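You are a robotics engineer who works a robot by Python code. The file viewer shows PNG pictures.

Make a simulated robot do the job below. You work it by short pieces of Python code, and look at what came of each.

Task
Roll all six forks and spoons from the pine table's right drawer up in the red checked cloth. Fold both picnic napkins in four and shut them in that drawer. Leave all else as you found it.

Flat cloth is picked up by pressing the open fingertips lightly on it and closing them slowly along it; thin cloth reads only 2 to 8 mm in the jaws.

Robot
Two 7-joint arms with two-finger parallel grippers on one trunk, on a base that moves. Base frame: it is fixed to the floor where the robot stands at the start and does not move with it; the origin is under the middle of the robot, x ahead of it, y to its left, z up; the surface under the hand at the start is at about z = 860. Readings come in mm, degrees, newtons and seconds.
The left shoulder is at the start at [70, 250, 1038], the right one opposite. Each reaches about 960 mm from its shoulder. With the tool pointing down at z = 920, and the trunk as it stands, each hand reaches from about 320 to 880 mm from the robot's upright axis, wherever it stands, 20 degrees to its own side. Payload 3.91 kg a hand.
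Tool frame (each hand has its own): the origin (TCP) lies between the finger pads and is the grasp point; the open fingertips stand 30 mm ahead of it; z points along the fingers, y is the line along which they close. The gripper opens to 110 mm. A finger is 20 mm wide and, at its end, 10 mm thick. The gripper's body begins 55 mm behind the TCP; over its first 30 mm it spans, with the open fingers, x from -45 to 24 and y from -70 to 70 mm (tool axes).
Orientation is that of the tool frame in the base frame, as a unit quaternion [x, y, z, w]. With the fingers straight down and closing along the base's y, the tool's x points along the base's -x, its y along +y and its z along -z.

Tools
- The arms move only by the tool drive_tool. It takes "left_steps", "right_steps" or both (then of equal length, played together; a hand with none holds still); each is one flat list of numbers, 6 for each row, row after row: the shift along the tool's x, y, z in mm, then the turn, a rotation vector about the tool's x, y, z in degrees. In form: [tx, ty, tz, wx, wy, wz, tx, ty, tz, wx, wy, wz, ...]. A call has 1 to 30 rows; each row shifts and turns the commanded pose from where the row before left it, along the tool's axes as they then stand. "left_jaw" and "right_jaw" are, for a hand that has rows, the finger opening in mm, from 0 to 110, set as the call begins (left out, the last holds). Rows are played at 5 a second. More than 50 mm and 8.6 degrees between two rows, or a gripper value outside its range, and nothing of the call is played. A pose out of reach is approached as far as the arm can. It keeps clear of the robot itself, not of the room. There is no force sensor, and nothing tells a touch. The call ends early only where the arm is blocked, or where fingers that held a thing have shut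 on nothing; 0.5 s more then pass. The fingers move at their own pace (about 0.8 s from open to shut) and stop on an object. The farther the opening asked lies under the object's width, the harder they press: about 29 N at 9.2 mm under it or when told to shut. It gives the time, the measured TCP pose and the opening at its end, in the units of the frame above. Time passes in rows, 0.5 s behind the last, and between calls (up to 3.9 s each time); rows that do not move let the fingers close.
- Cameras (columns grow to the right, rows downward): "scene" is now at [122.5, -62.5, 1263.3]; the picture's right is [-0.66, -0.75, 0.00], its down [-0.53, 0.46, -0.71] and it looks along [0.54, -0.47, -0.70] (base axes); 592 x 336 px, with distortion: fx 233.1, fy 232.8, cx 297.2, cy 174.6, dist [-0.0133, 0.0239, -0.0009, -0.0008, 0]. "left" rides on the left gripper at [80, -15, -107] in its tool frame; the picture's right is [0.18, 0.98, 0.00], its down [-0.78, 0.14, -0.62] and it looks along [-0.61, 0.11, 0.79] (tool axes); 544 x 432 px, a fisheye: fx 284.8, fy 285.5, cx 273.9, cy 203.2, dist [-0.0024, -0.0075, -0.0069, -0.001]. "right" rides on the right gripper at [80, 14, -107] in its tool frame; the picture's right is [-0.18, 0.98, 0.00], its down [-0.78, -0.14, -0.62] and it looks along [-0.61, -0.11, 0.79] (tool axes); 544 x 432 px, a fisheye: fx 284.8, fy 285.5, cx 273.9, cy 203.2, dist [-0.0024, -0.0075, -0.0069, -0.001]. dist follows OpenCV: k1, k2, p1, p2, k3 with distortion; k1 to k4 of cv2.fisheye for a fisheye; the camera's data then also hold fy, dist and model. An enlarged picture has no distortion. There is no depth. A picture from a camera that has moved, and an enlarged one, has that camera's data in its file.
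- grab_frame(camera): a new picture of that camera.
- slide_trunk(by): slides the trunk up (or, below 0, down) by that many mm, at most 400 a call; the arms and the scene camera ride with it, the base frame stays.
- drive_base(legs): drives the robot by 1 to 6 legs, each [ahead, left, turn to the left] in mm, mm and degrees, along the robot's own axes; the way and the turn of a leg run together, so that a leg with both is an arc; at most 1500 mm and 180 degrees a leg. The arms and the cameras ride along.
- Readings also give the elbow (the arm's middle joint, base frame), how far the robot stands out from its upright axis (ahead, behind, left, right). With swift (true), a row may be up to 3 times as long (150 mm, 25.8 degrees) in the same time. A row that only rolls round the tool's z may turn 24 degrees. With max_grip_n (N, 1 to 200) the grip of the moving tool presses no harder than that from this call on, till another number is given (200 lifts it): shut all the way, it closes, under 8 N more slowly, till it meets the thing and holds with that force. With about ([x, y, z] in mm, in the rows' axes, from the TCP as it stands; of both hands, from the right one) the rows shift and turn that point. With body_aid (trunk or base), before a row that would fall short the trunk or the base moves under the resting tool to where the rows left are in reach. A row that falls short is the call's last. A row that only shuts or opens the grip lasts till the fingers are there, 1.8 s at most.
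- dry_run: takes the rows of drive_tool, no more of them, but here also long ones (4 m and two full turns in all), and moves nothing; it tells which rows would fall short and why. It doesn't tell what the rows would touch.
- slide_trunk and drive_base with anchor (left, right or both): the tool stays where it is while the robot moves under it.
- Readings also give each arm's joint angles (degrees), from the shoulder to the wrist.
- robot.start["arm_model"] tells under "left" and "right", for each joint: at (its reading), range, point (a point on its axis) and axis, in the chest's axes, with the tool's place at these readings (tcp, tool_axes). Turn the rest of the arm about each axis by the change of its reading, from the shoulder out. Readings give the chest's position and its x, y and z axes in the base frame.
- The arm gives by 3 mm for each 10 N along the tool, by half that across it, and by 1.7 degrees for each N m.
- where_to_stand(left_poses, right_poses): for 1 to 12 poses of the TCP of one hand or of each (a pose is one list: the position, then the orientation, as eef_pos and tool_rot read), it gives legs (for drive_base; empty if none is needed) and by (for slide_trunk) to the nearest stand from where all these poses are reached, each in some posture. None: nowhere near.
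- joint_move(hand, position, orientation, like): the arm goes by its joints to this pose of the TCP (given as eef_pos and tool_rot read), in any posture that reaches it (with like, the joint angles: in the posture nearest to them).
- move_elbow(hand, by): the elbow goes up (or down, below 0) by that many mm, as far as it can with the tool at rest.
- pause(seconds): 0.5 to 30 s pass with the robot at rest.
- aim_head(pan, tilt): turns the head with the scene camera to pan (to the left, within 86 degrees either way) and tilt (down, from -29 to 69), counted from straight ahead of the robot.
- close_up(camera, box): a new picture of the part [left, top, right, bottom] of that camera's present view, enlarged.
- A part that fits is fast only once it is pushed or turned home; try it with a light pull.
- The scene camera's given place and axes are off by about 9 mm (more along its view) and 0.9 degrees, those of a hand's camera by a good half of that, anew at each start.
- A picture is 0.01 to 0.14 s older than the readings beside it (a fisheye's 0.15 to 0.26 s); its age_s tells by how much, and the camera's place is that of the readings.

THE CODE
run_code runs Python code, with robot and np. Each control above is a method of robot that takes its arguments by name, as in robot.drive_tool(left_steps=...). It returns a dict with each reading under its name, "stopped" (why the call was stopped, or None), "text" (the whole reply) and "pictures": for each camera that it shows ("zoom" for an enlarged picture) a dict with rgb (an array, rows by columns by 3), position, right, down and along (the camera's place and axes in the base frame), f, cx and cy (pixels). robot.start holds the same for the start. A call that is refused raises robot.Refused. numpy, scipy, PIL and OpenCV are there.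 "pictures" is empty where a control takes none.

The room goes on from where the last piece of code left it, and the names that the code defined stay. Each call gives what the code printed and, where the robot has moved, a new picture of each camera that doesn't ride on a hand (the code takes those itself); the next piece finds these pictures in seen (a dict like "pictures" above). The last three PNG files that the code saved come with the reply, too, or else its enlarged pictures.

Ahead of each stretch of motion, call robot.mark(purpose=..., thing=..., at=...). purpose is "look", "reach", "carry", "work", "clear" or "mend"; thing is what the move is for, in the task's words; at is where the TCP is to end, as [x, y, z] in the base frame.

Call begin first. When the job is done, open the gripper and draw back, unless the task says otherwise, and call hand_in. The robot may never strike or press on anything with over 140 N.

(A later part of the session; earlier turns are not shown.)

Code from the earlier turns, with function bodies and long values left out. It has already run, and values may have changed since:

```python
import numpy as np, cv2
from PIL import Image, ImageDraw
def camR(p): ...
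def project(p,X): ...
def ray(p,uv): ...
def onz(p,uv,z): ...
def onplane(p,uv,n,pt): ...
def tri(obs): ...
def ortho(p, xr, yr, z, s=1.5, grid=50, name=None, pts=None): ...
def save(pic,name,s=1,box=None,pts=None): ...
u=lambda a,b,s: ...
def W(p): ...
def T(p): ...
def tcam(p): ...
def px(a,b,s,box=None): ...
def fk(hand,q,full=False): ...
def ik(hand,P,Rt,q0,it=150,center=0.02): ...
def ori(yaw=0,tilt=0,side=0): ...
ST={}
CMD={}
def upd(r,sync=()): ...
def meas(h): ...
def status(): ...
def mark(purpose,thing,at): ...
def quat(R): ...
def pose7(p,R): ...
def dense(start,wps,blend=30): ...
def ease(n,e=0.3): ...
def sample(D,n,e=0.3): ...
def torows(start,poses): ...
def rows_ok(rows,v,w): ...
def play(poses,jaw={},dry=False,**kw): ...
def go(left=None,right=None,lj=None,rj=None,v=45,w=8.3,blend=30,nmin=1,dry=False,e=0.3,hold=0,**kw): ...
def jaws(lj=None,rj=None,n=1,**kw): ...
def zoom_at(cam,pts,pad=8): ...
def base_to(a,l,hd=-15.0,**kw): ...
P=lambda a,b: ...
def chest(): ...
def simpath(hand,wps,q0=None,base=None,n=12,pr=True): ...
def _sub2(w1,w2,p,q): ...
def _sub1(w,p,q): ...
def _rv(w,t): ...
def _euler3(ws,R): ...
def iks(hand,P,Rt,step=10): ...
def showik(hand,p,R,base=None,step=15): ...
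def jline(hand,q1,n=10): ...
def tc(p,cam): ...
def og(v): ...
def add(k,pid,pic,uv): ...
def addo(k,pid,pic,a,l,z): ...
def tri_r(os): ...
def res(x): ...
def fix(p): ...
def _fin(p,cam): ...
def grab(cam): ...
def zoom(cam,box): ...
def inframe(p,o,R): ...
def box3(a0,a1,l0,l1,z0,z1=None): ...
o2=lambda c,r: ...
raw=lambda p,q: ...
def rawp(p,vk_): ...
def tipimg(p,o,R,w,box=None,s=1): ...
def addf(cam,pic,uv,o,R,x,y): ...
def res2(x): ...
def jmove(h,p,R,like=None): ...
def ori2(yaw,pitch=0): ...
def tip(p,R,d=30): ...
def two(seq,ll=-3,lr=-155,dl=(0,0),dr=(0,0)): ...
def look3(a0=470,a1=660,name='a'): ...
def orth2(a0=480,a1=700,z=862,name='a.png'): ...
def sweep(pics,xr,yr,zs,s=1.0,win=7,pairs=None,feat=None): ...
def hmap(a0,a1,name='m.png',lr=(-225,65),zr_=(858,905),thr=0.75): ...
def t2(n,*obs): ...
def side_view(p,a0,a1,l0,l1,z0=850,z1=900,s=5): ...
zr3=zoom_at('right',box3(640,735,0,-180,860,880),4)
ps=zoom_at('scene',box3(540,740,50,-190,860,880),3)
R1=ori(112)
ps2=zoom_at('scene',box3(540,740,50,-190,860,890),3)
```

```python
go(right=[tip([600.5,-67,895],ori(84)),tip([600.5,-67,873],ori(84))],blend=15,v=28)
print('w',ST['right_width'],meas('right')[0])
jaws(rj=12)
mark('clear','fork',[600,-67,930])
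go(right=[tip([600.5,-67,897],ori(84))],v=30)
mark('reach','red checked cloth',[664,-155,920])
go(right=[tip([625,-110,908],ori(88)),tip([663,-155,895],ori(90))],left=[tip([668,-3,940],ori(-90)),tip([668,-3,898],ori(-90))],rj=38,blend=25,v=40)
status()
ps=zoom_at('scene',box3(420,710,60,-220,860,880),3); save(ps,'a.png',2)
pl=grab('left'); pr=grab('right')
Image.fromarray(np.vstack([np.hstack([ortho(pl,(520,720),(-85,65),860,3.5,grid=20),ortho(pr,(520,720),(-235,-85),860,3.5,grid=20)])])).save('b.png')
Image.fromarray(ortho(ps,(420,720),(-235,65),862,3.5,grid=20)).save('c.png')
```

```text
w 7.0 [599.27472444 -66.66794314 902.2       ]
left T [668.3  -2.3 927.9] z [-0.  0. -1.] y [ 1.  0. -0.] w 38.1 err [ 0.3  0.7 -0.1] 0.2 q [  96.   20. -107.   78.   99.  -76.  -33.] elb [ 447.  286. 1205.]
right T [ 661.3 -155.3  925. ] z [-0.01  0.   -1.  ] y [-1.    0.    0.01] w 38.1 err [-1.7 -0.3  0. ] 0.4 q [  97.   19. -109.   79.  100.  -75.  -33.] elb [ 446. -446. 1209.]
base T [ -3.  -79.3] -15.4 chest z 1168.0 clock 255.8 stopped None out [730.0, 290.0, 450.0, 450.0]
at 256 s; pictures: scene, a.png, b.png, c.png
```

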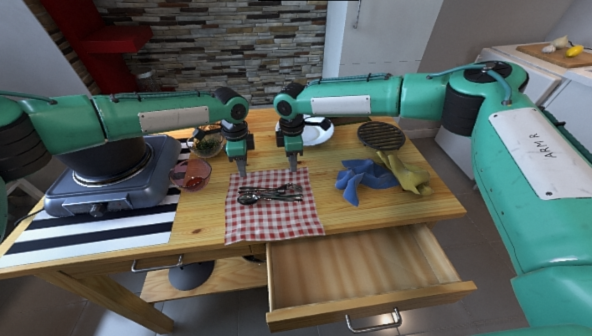

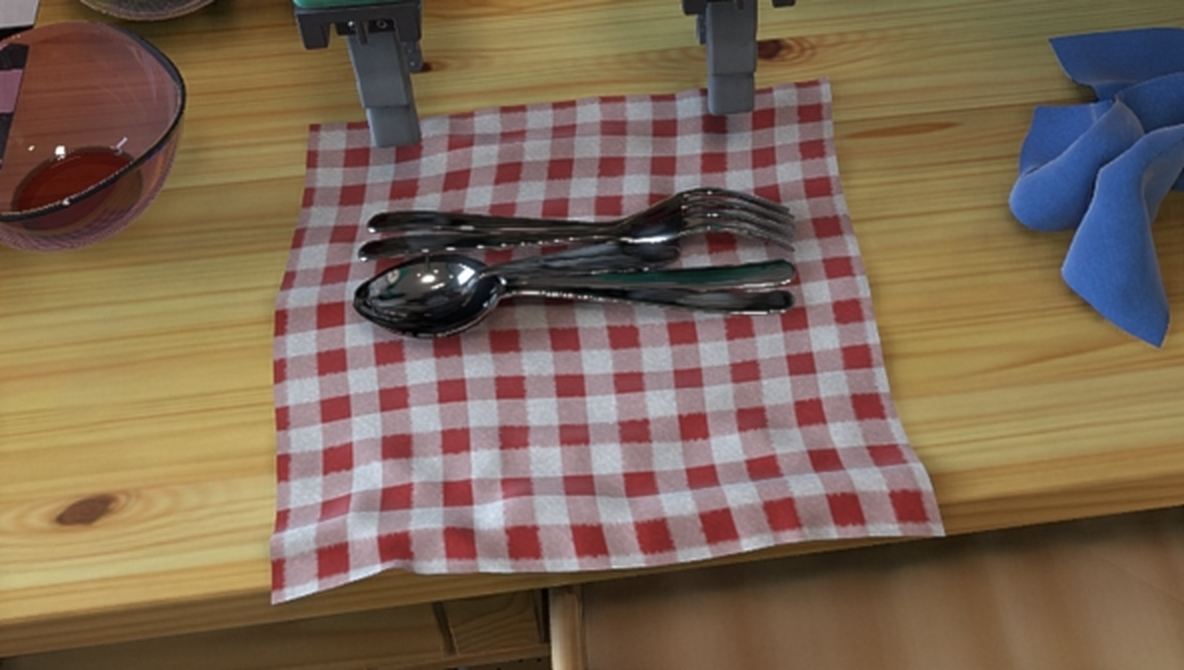

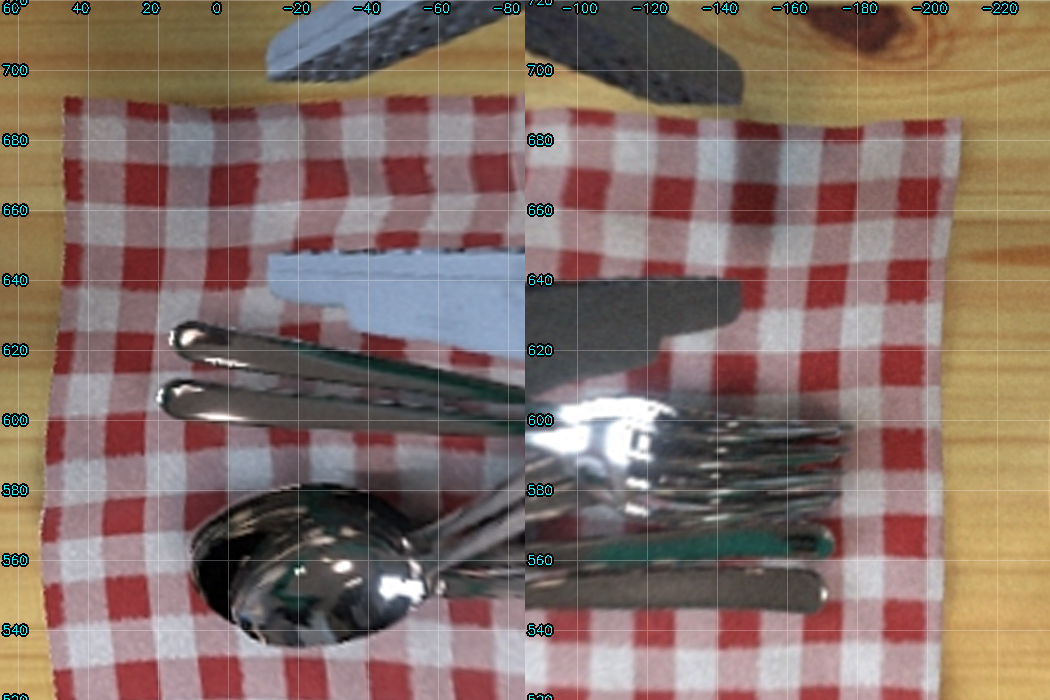

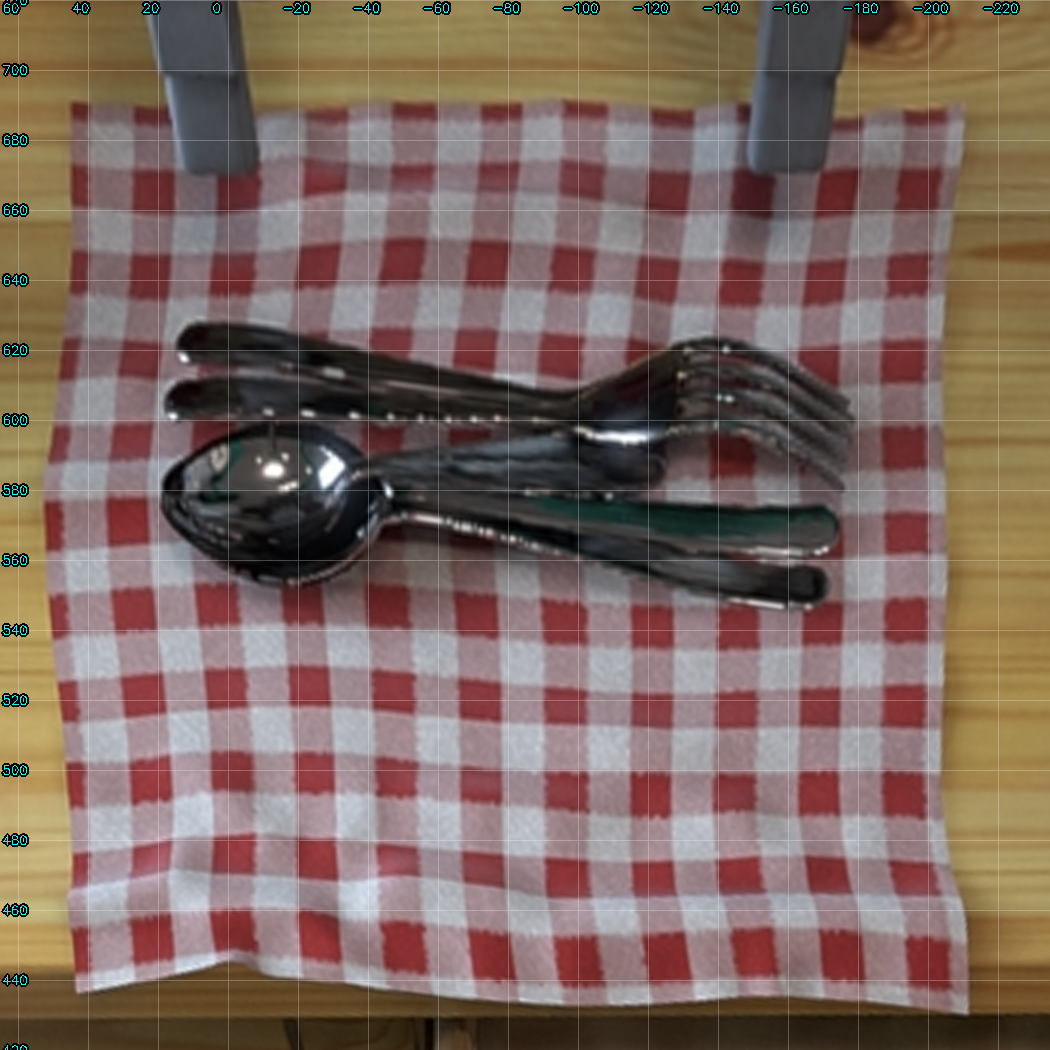

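```python
mark('reach','red checked cloth',[661,-155,887])
go(left=[tip([665,-3,861.2],ori(-90))],right=[tip([661.5,-155,856.5],ori(90))],v=20)
status()
jaws(lj=0,rj=0,max_grip_n=7)
status()
ps=zoom_at('scene',box3(420,710,60,-220,860,880),3); save(ps,'a.png',2)
zl=zoom_at('left',box3(630,700,40,-25,860,890),3); save(zl,'b.png',1.5)
zr=zoom_at('right',box3(625,695,-135,-200,860,890),3); save(zr,'c.png',1.5)
```

```text
left T [665.4  -3.  894.1] z [ 0.  0. -1.] y [1. 0. 0.] w 37.9 err [0.4 0.  2.9] 0.2 q [  93.   20. -108.   78.   96.  -74.  -33.] elb [ 449.  285. 1185.]
right T [ 659.9 -155.2  888.5] z [-0. -0. -1.] y [-1.  0.  0.] w 38.1 err [-1.6 -0.2  2. ] 0.3 q [  94.   19. -110.   78.   98.  -73.  -32.] elb [ 448. -443. 1187.]
base T [ -3.  -79.4] -15.4 chest z 1168.4 clock 256.7 stopped None out [720.0, 290.0, 450.0, 450.0]
left T [665.7  -3.  894.1] z [ 0. -0. -1.] y [1. 0. 0.] w 1.9 err [ 0.7 -0.   2.9] 0.3 q [  93.   20. -108.   78.   96.  -74.  -33.] elb [ 448.  286. 1184.]
right T [ 659.6 -155.1  888.4] z [ 0.  0. -1.] y [-1. -0.  0.] w 1.9 err [-1.9 -0.1  1.9] 0.2 q [  94.   19. -109.   78.   97.  -73.  -33.] elb [ 448. -443. 1187.]
base T [ -3.  -79.4] -15.4 chest z 1168.1 clock 259.2 stopped None out [720.0, 290.0, 450.0, 450.0]
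at 259 s; pictures: scene, a.png, b.png, c.png
```

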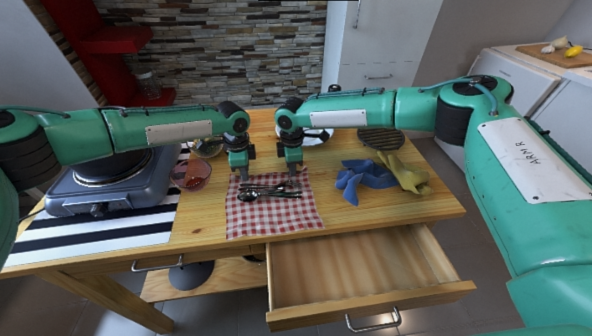

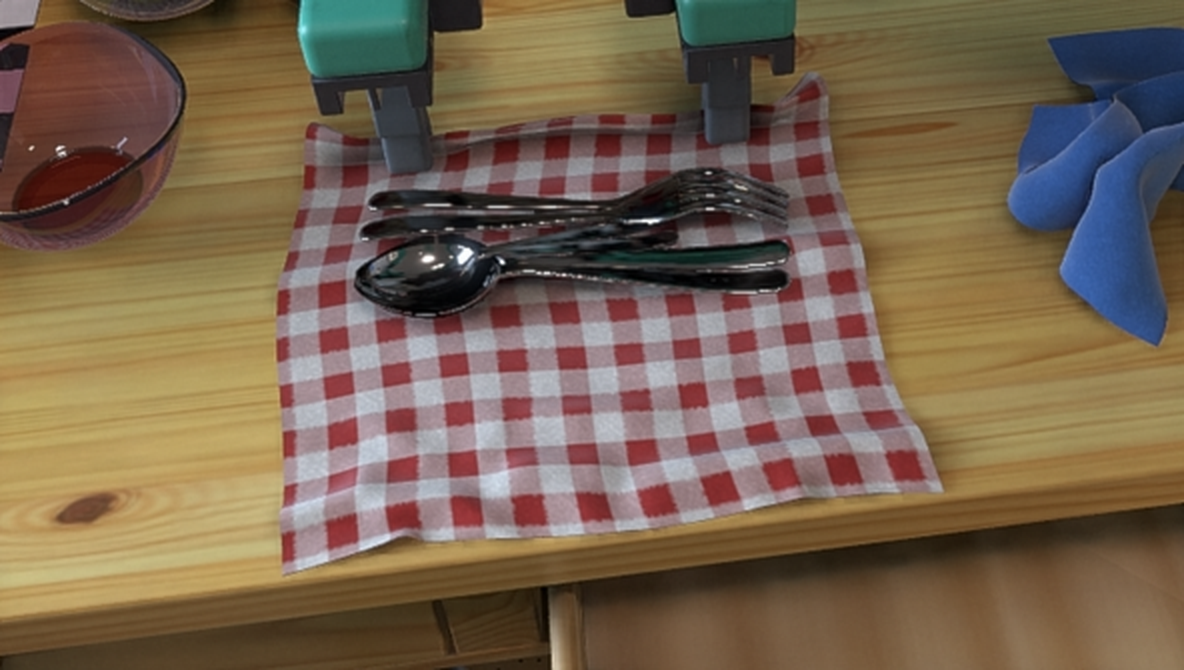

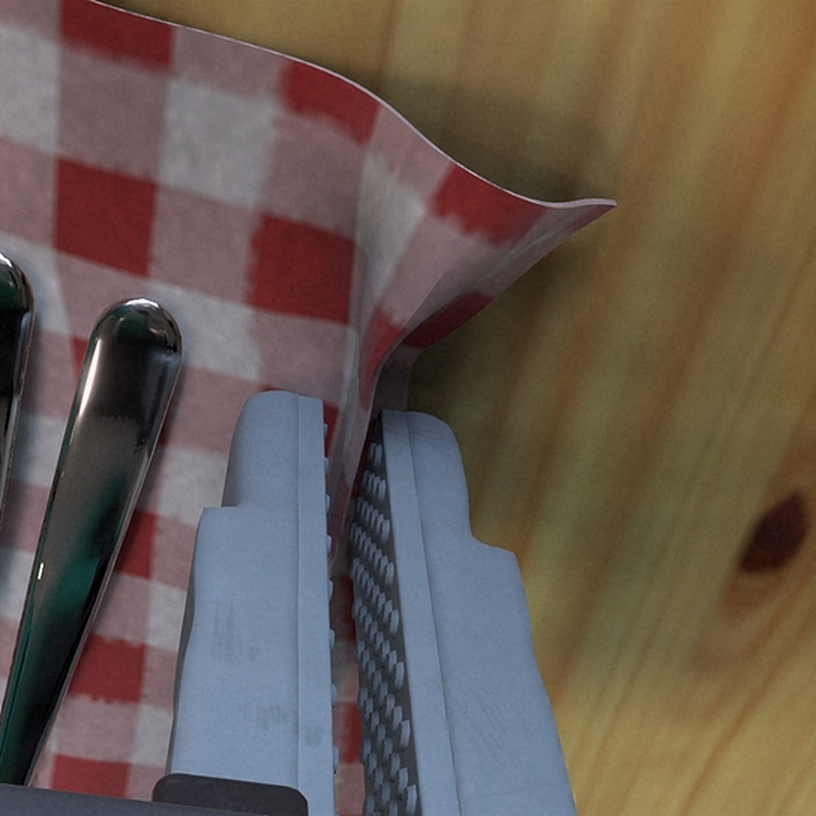

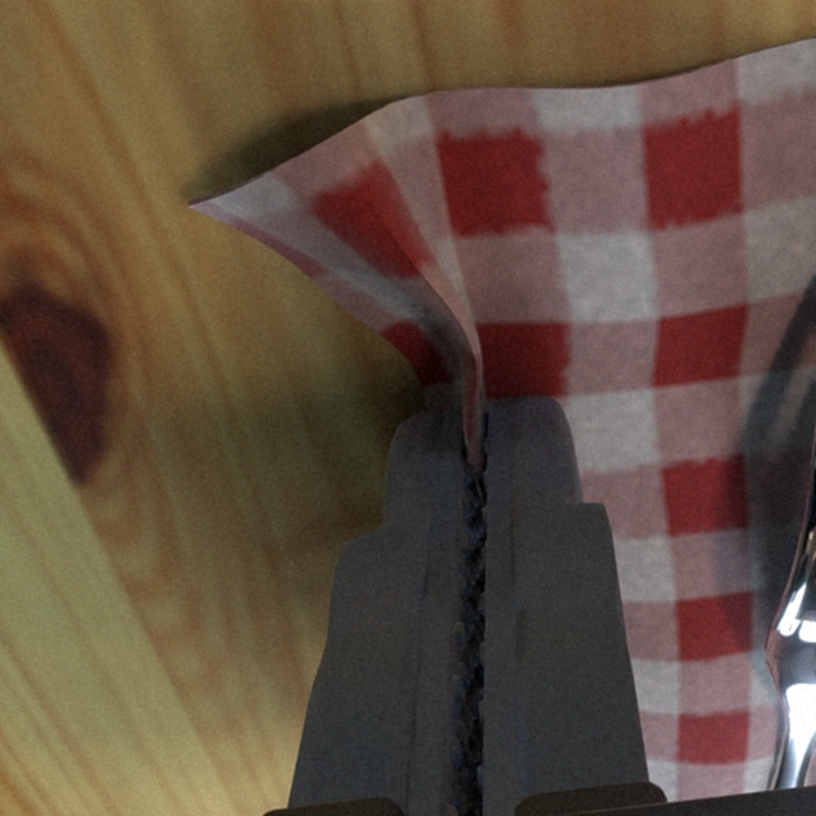

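```python
import inspect
ZL,ZR=863.8,858.8
def both(wl,wr,ll=-3,lr=-155):
    return dict(left=[tip([a,ll,ZL+h],ori(-90,t)) for a,h,t in wl],right=[tip([a,lr,ZR+h],ori(90,t)) for a,h,t in wr])
wp=both([(662,14,5),(650,32,18),(628,44,34),(606,41,46),(593,33,52)],[(659,14,5),(648,32,18),(628,43,34),(608,41,46),(596,34,52)])
r=go(**wp,v=14,w=5,blend=12,dry=True)
if 'every row is in reach' in r['text']:
    mark('work','red checked cloth',[570,-155,910])
    jaws(lj=0,rj=0,max_grip_n=20)
    go(**wp,v=14,w=5,blend=12)
    status()
    ps=zoom_at('scene',box3(440,670,60,-220,860,900),3); save(ps,'a.png',2)
    zl=zoom_at('left',box3(540,650,55,-40,860,900),3); save(zl,'b.png',1.8)
    zr=zoom_at('right',box3(540,650,-120,-215,860,900),3); save(zr,'c.png',1.8)
```

```text
DRY every row is in reach
left T [569.9  -2.  915.2] z [ 0.79  0.   -0.62] y [ 0.62 -0.    0.79] w 2.1 err [ 0.6  1.  -0.1] 0.1 q [  98.   25. -121.  121.   28.  -78.   26.] elb [ 433.  325. 1208.]
right T [ 570.8 -154.8  910.9] z [ 0.78 -0.   -0.62] y [-0.62 -0.   -0.78] w 1.9 err [-1.5  0.2 -0.4] 0.6 q [  99.   24. -123.  121.   28.  -77.   27.] elb [ 434. -477. 1213.]
base T [ -3.  -79.4] -15.4 chest z 1167.3 clock 263.9 stopped None out [610.0, 290.0, 480.0, 480.0]
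at 264 s; pictures: scene, a.png, b.png, c.png
```

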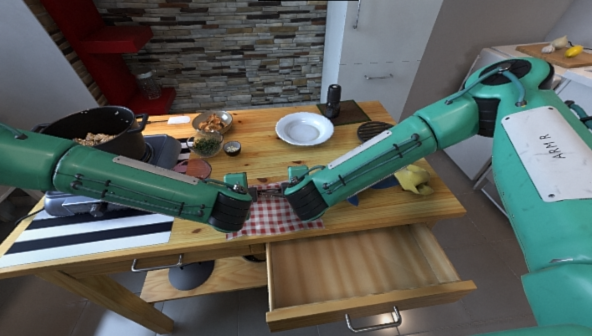

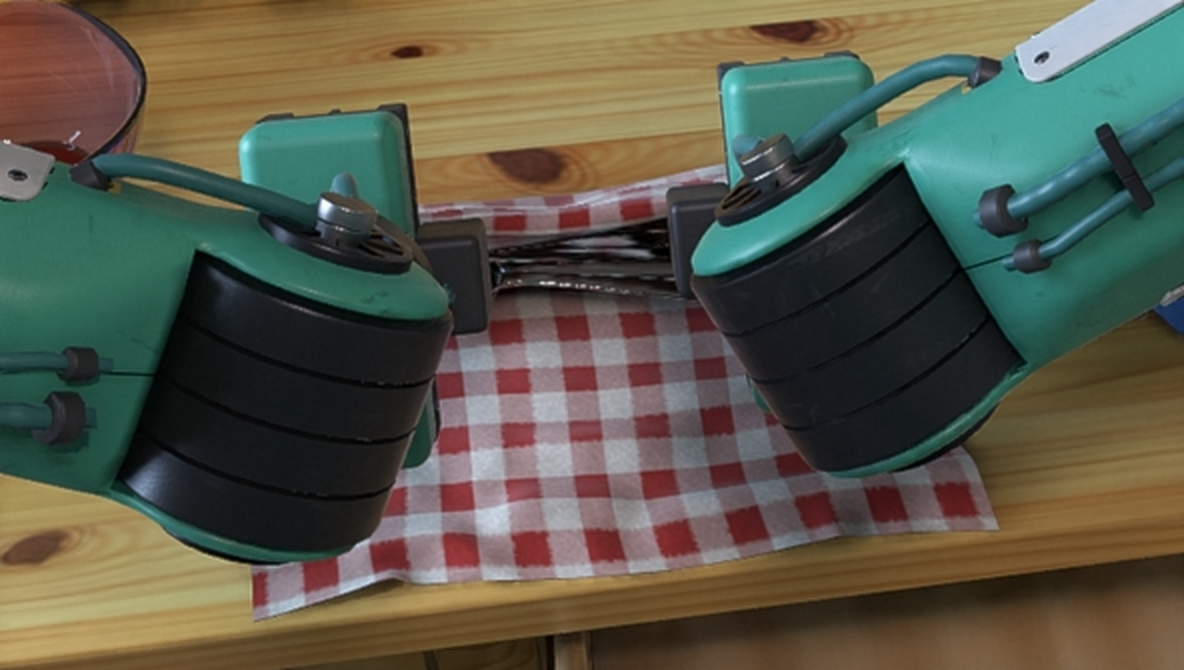

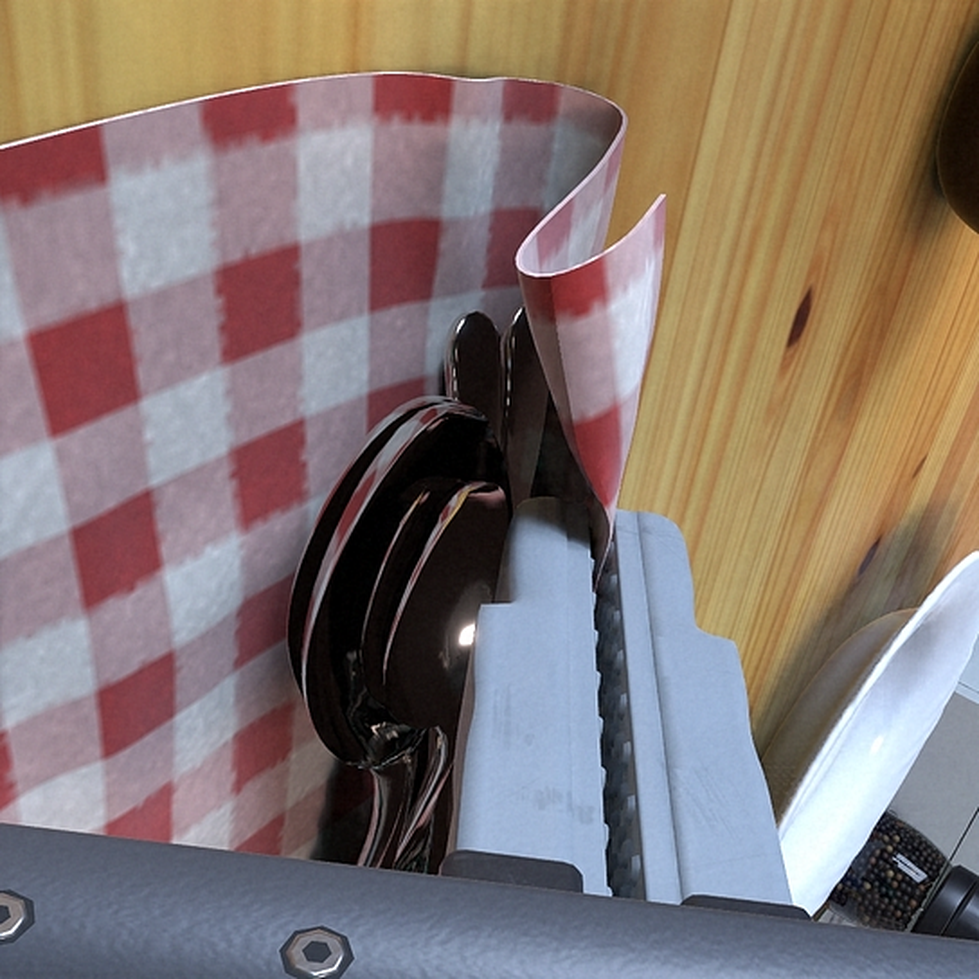

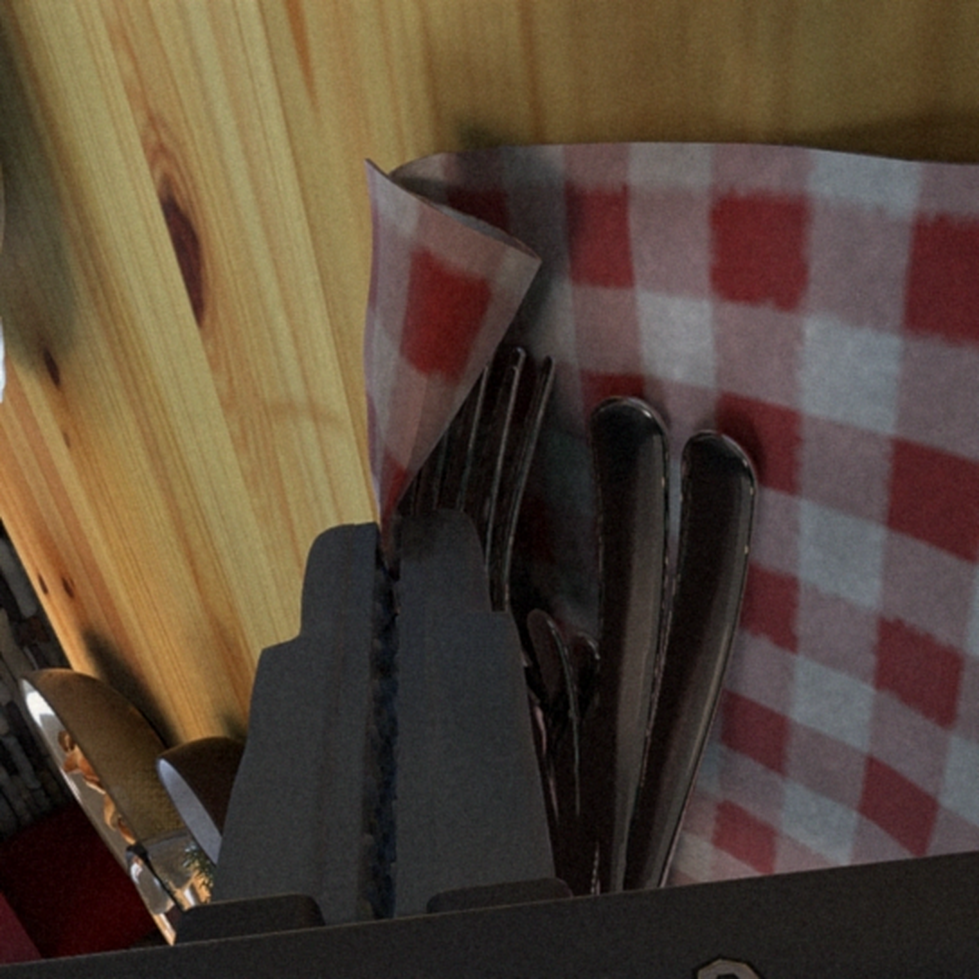

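```python
for uv in [(100,125),(200,98),(295,80),(375,73),(450,77),(505,80),(555,85),(600,97)]: print('L',uv,onz(zl,px(*uv,1.8),861).round())
print('fork ends',onz(zl,px(470,312,1.8),863).round(),onz(zl,px(520,310,1.8),866).round(),'bowl near rim',onz(zl,px(290,640,1.8),873).round())
for uv in [(910,160),(810,148),(712,143),(632,143),(565,146),(490,148),(440,153)]: print('R',uv,onz(zr,px(*uv,1.8),861).round())
print('handles',onz(zr,px(755,480,1.8),864).round(),onz(zr,px(630,398,1.8),864).round(),'tine',onz(zr,px(552,358,1.8),862).round())
Image.fromarray(ortho(ps,(420,680),(-235,65),862,3.5,grid=20)).save('c.png')
```

```text
L (100, 125) [542.  51. 861.]
L (200, 98) [554.  53. 861.]
L (295, 80) [567.  54. 861.]
L (375, 73) [579.  54. 861.]
L (450, 77) [593.  54. 861.]
L (505, 80) [604.  53. 861.]
L (555, 85) [615.  52. 861.]
L (600, 97) [627.  50. 861.]
fork ends [600.  23. 863.] [608.  23. 866.] bowl near rim [558. -12. 873.]
R (910, 160) [ 540. -205.  861.]
R (810, 148) [ 551. -206.  861.]
R (712, 143) [ 563. -206.  861.]
R (632, 143) [ 574. -206.  861.]
R (565, 146) [ 585. -205.  861.]
R (490, 148) [ 599. -205.  861.]
R (440, 153) [ 610. -204.  861.]
handles [ 553. -169.  864.] [ 573. -176.  864.] tine [ 590. -178.  862.]
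at 264 s; pictures: c.png
```

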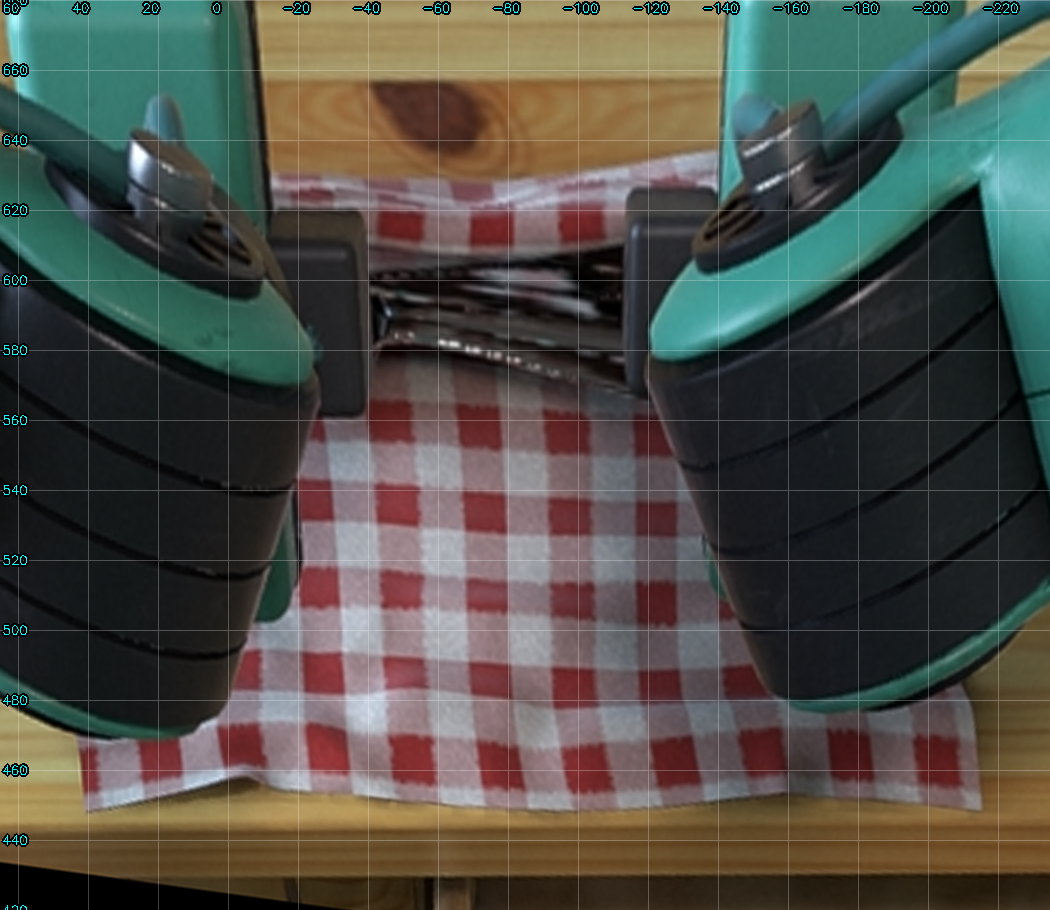

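```python
mark('clear','red checked cloth',[520,-155,950])
def shift(h,dy,dz,R=None):
    p,R0=CMD[h]; up=R0[:,1]*np.sign(R0[2,1]) if abs(R0[2,1])>0.1 else np.zeros(3)
    return (p+up*dy+R0[:,2]*dz, R0 if R is None else R)
go(left=[shift('left',7,0)],right=[shift('right',7,0)],v=20)
go(left=[shift('left',5,0)],right=[shift('right',5,0)],lj=28,rj=28,v=20,hold=1)
zl=zoom_at('left',box3(540,650,55,-40,860,900),3); save(zl,'b.png',1.5)
zr=zoom_at('right',box3(540,650,-120,-215,860,900),3); save(zr,'c.png',1.5)
status()
```

```text
left T [576.9  -2.7 924.4] z [ 0.79  0.   -0.62] y [0.62 0.   0.79] w 28.2 err [ 0.1  0.3 -0.3] 0.1 q [  99.   26. -121.  121.   29.  -78.   24.] elb [ 431.  326. 1214.]
right T [ 578.2 -155.2  920.2] z [ 0.79 -0.   -0.62] y [-0.62 -0.   -0.79] w 28.0 err [-1.6 -0.2 -0.5] 0.2 q [ 100.   24. -122.  120.   29.  -77.   26.] elb [ 433. -479. 1219.]
base T [ -3.  -79.4] -15.4 chest z 1167.4 clock 265.4 stopped None out [620.0, 290.0, 480.0, 480.0]
at 266 s; pictures: scene, b.png, c.png
```

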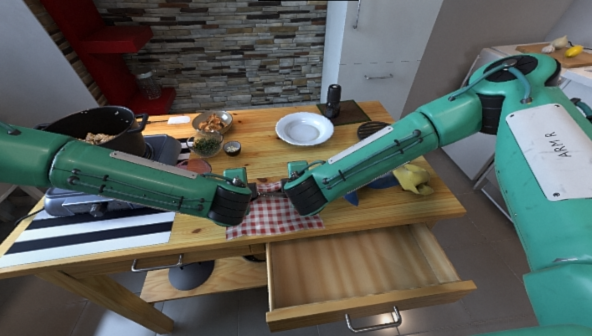

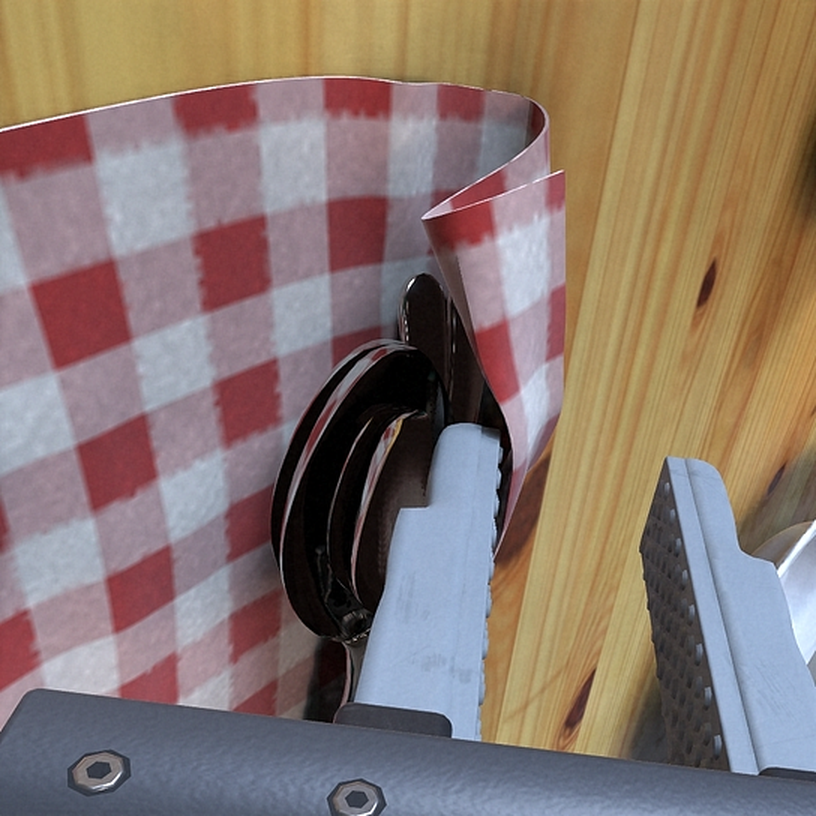

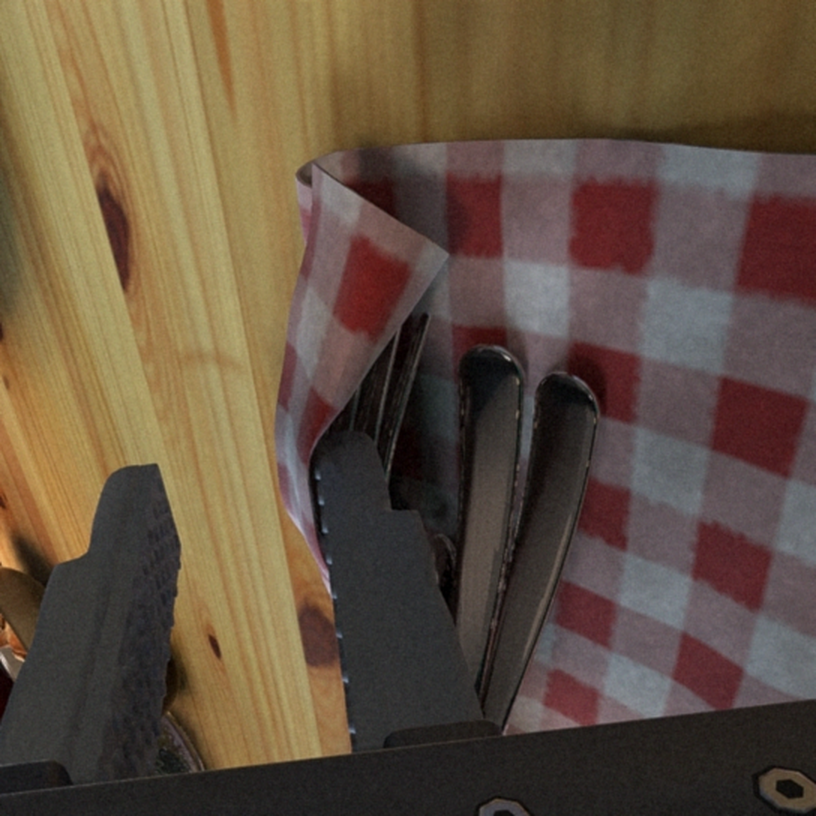

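```python
mark('mend','red checked cloth',[580,-155,915])
go(left=[shift('left',-5,3)],right=[shift('right',-5,3)],lj=0,rj=0,v=20,hold=2,max_grip_n=20)
status()
assert ST['left_width']>0.5 and ST['right_width']>0.5
mark('work','red checked cloth',[560,-155,935])
wp=both([(597,52,45),(586,61,42)],[(598,52,45),(586,61,42)])
go(**wp,v=10,w=5,blend=10)
status()
ps=zoom_at('scene',box3(440,670,60,-220,860,900),3); save(ps,'a.png',2)
zl=zoom_at('left',box3(530,640,55,-40,860,920),3); save(zl,'b.png',1.8)
zr=zoom_at('right',box3(530,640,-120,-215,860,920),3); save(zr,'c.png',1.8)
```

```text
left T [576.5  -2.1 918.9] z [ 0.79  0.   -0.62] y [0.62 0.   0.79] w 1.8 err [ 0.4  0.9 -0. ] 0.1 q [  98.   26. -121.  121.   28.  -78.   25.] elb [ 432.  326. 1209.]
right T [ 577.3 -155.1  914.3] z [ 0.79 -0.   -0.62] y [-0.62 -0.01 -0.79] w 1.9 err [-1.7 -0.1 -0.6] 0.4 q [  99.   24. -122.  120.   29.  -77.   26.] elb [ 434. -478. 1214.]
base T [ -3.  -79.4] -15.4 chest z 1167.4 clock 267.1 stopped None out [620.0, 290.0, 480.0, 480.0]
left T [566.7  -2.6 947.2] z [ 0.67 -0.   -0.74] y [ 0.74 -0.    0.67] w 1.8 err [0.8 0.4 0.1] 0.1 q [ 103.   27. -117.  121.   45.  -74.   17.] elb [ 422.  338. 1238.]
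right T [ 564.6 -155.4  941.5] z [ 0.67  0.   -0.75] y [-0.75 -0.   -0.67] w 1.9 err [-1.4 -0.4 -0.6] 0.3 q [ 104.   26. -119.  121.   45.  -72.   19.] elb [ 424. -489. 1247.]
base T [ -3.  -79.4] -15.4 chest z 1166.0 clock 268.8 stopped None out [600.0, 290.0, 500.0, 490.0]
at 269 s; pictures: scene, a.png, b.png, c.png
```

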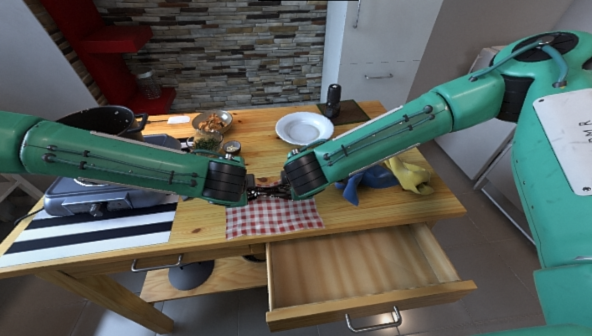

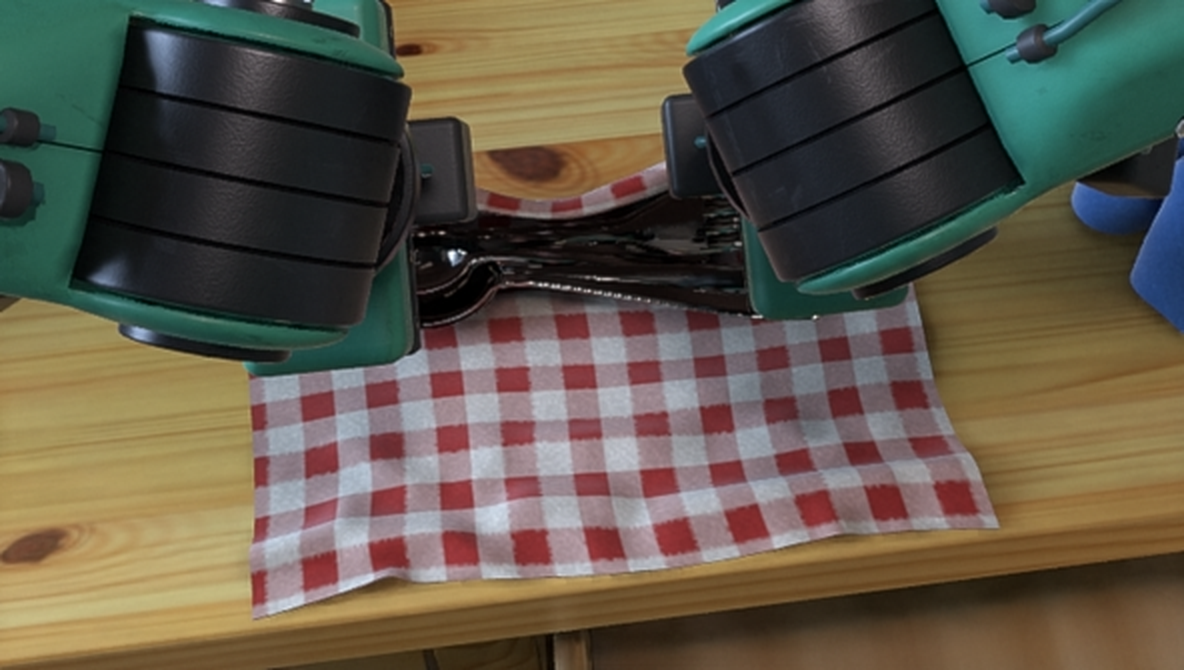

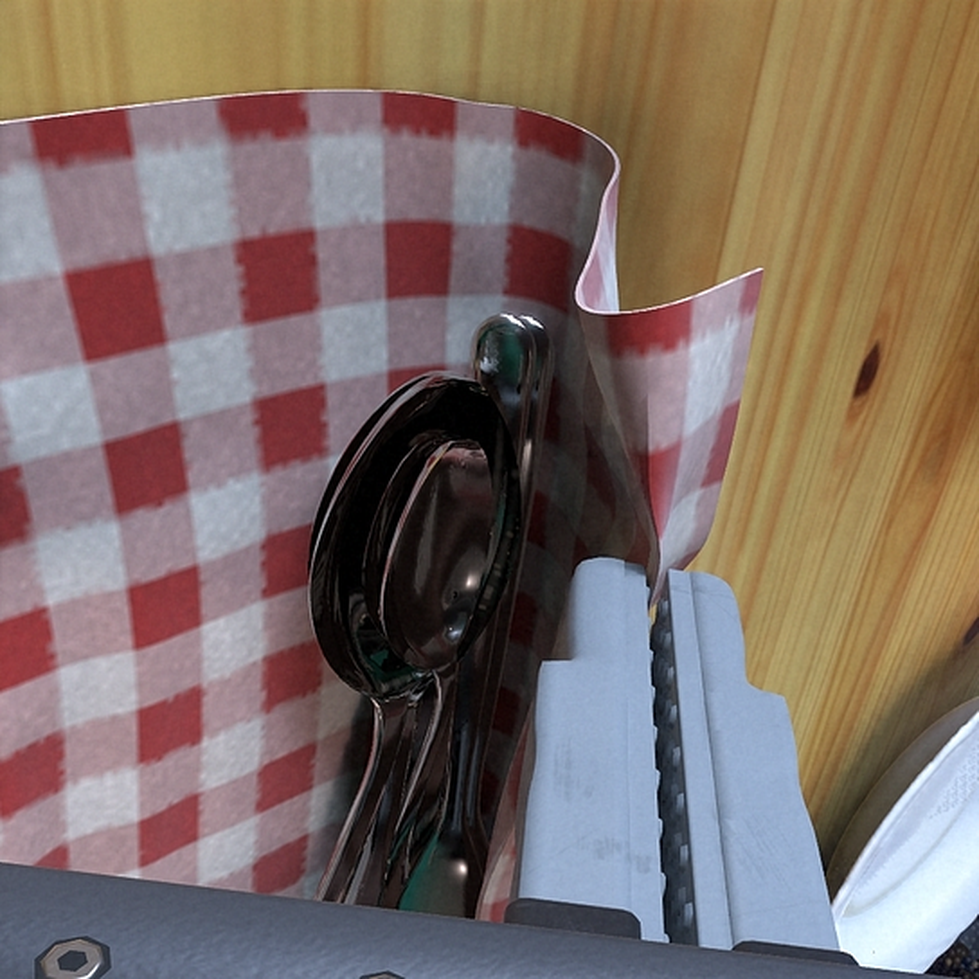

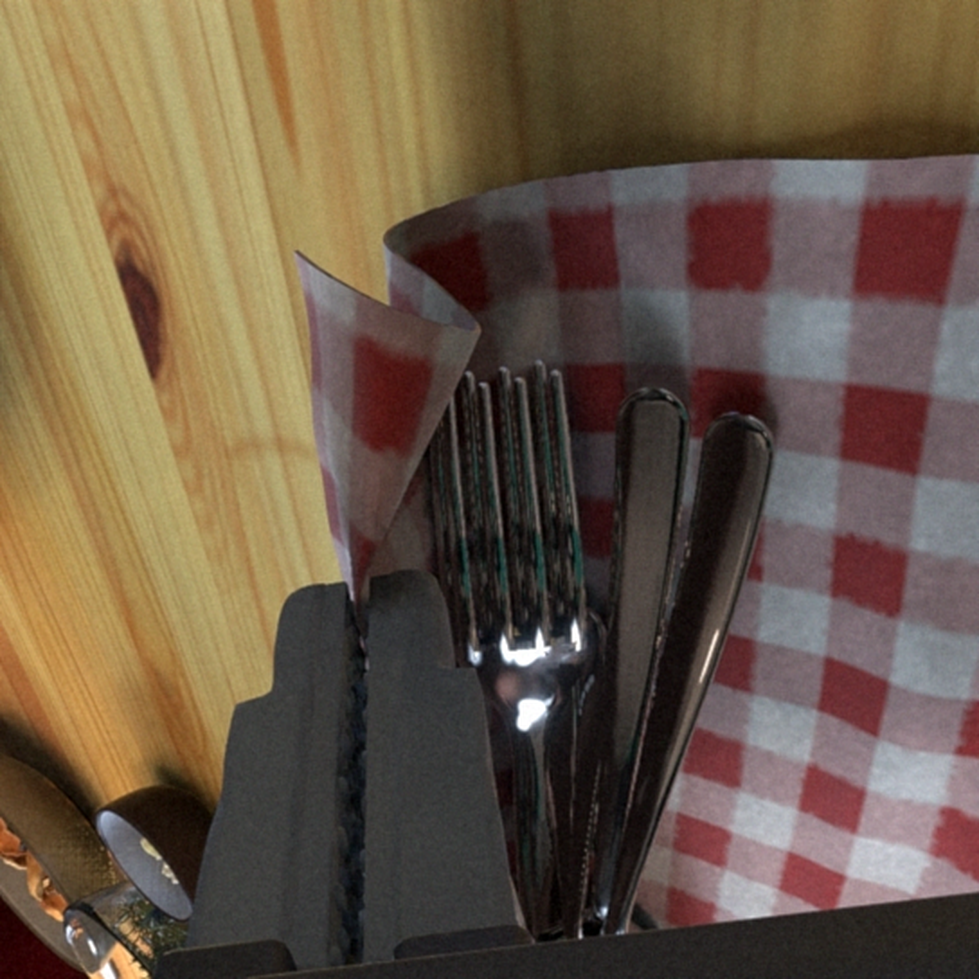

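```python
mark('work','red checked cloth',[535,-155,903])
wp=both([(572,52,47),(562,40,52),(556,28,55)],[(574,52,47),(565,40,52),(560,26,55)])
go(**wp,v=10,w=5,blend=10)
status()
ps=zoom_at('scene',box3(440,670,60,-220,860,900),3); save(ps,'a.png',2)
zl=zoom_at('left',box3(520,620,55,-40,860,900),3); save(zl,'b.png',1.8)
zr=zoom_at('right',box3(520,620,-120,-215,860,900),3); save(zr,'c.png',1.8)
```

```text
left T [532.1  -1.9 908.7] z [ 0.82 -0.   -0.58] y [ 0.58 -0.    0.82] w 1.8 err [ 0.7  1.1 -0.3] 0.2 q [  96.   24. -123.  127.   22.  -85.   30.] elb [ 436.  319. 1195.]
right T [ 533.  -154.9  901.5] z [ 0.82  0.   -0.58] y [-0.58 -0.01 -0.82] w 1.9 err [-2.5  0.1 -0.5] 0.5 q [  97.   23. -125.  126.   23.  -84.   32.] elb [ 438. -469. 1199.]
base T [ -3.  -79.4] -15.4 chest z 1166.4 clock 271.0 stopped None out [570.0, 290.0, 480.0, 470.0]
at 271 s; pictures: scene, a.png, b.png, c.png
```

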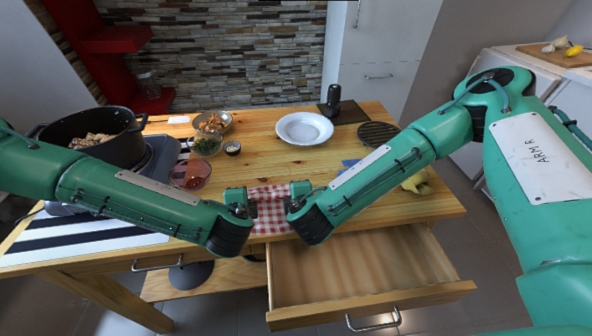

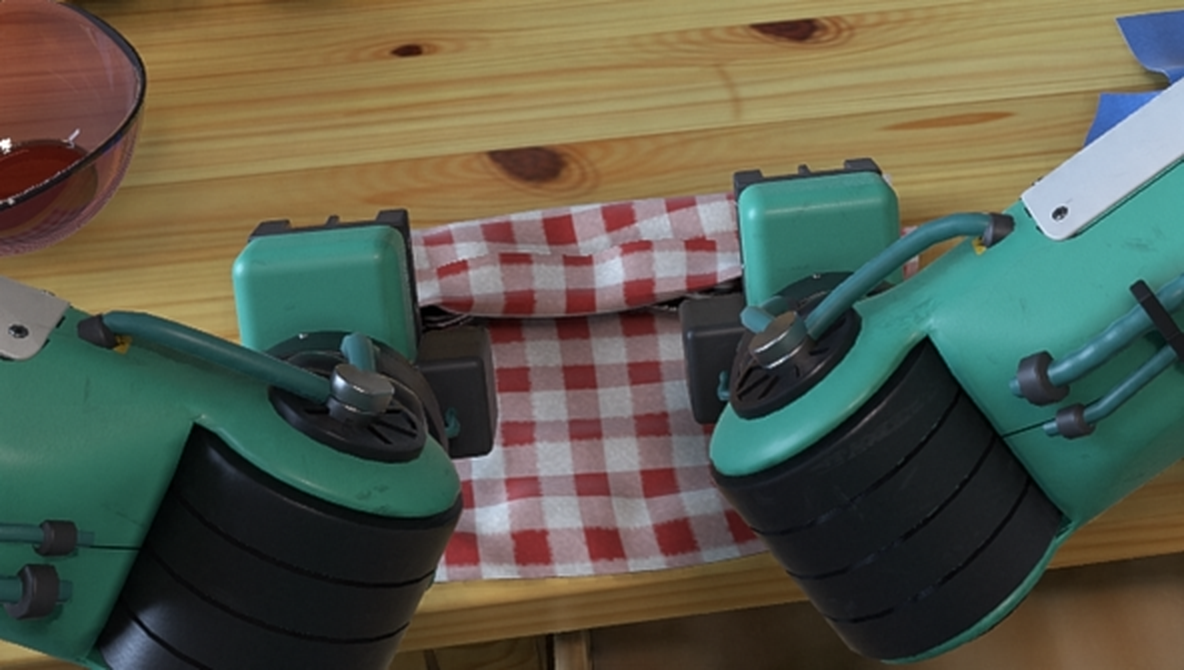

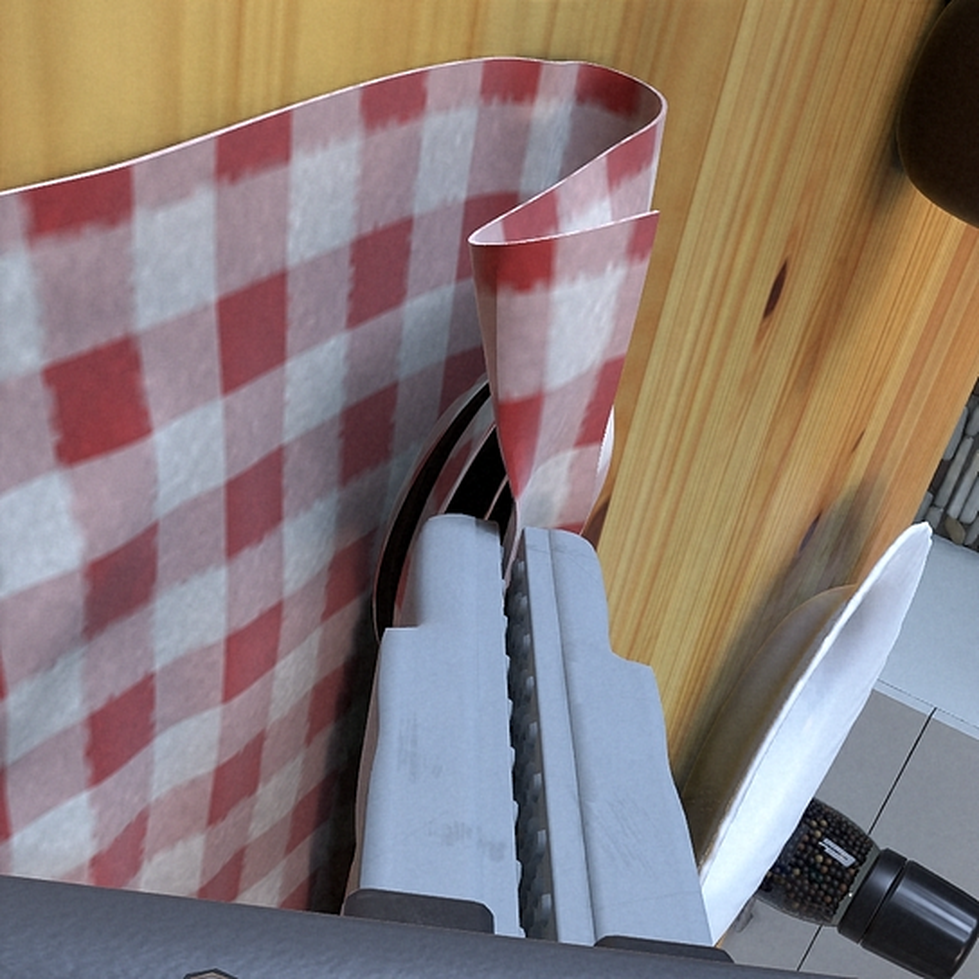

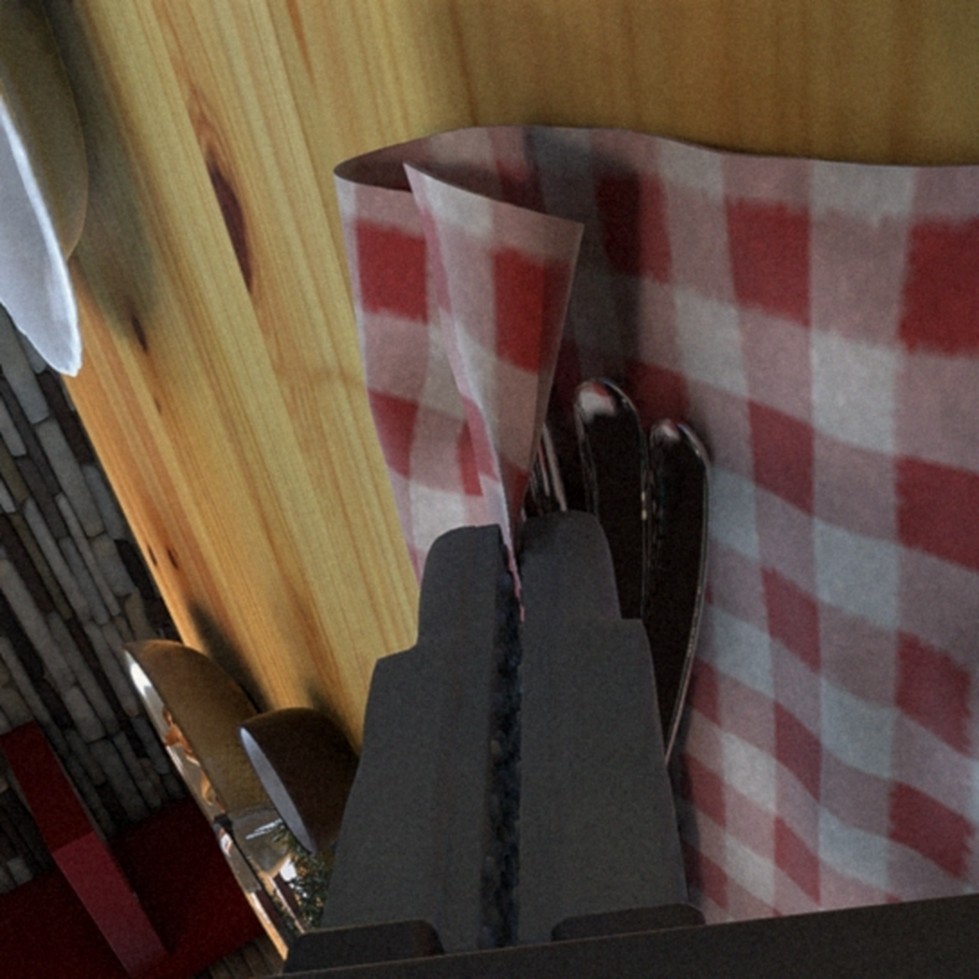

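```python
mark('clear','red checked cloth',[560,-140,945])
go(left=[shift('left',5,0)],right=[shift('right',5,0)],lj=13,rj=13,v=20,hold=1,max_grip_n=200)
wl=[shift('left',0,-25)]+both([(545,62,30),(580,58,0)],[])['left']
wr=[shift('right',0,-25)]+both([],[(545,62,30),(580,58,0)])['right']
go(left=wl,right=wr,v=22,blend=15)
status()
ps=zoom_at('scene',box3(520,630,60,-220,860,890),3); save(ps,'a.png',2)
zl=zoom_at('left',box3(530,620,55,-60,860,890),3); save(zl,'b.png',1.8)
zr=zoom_at('right',box3(530,620,-100,-215,860,890),3); save(zr,'c.png',1.8)
```

```text
left T [580.2  -2.5 952. ] z [ 0. -0. -1.] y [ 1. -0.  0.] w 12.6 err [0.2 0.5 0.2] 0.3 q [ 101.   26. -108.   98.   98.  -76.  -21.] elb [ 428.  327. 1231.]
right T [ 578.5 -154.6  946.2] z [-0. -0. -1.] y [-1.  0.  0.] w 13.0 err [-1.5  0.4 -0.6] 0.3 q [ 102.   25. -110.   97.   99.  -74.  -21.] elb [ 429. -481. 1236.]
base T [ -3.  -79.4] -15.4 chest z 1166.6 clock 274.3 stopped None out [640.0, 290.0, 480.0, 480.0]
at 274 s; pictures: scene, a.png, b.png, c.png
```

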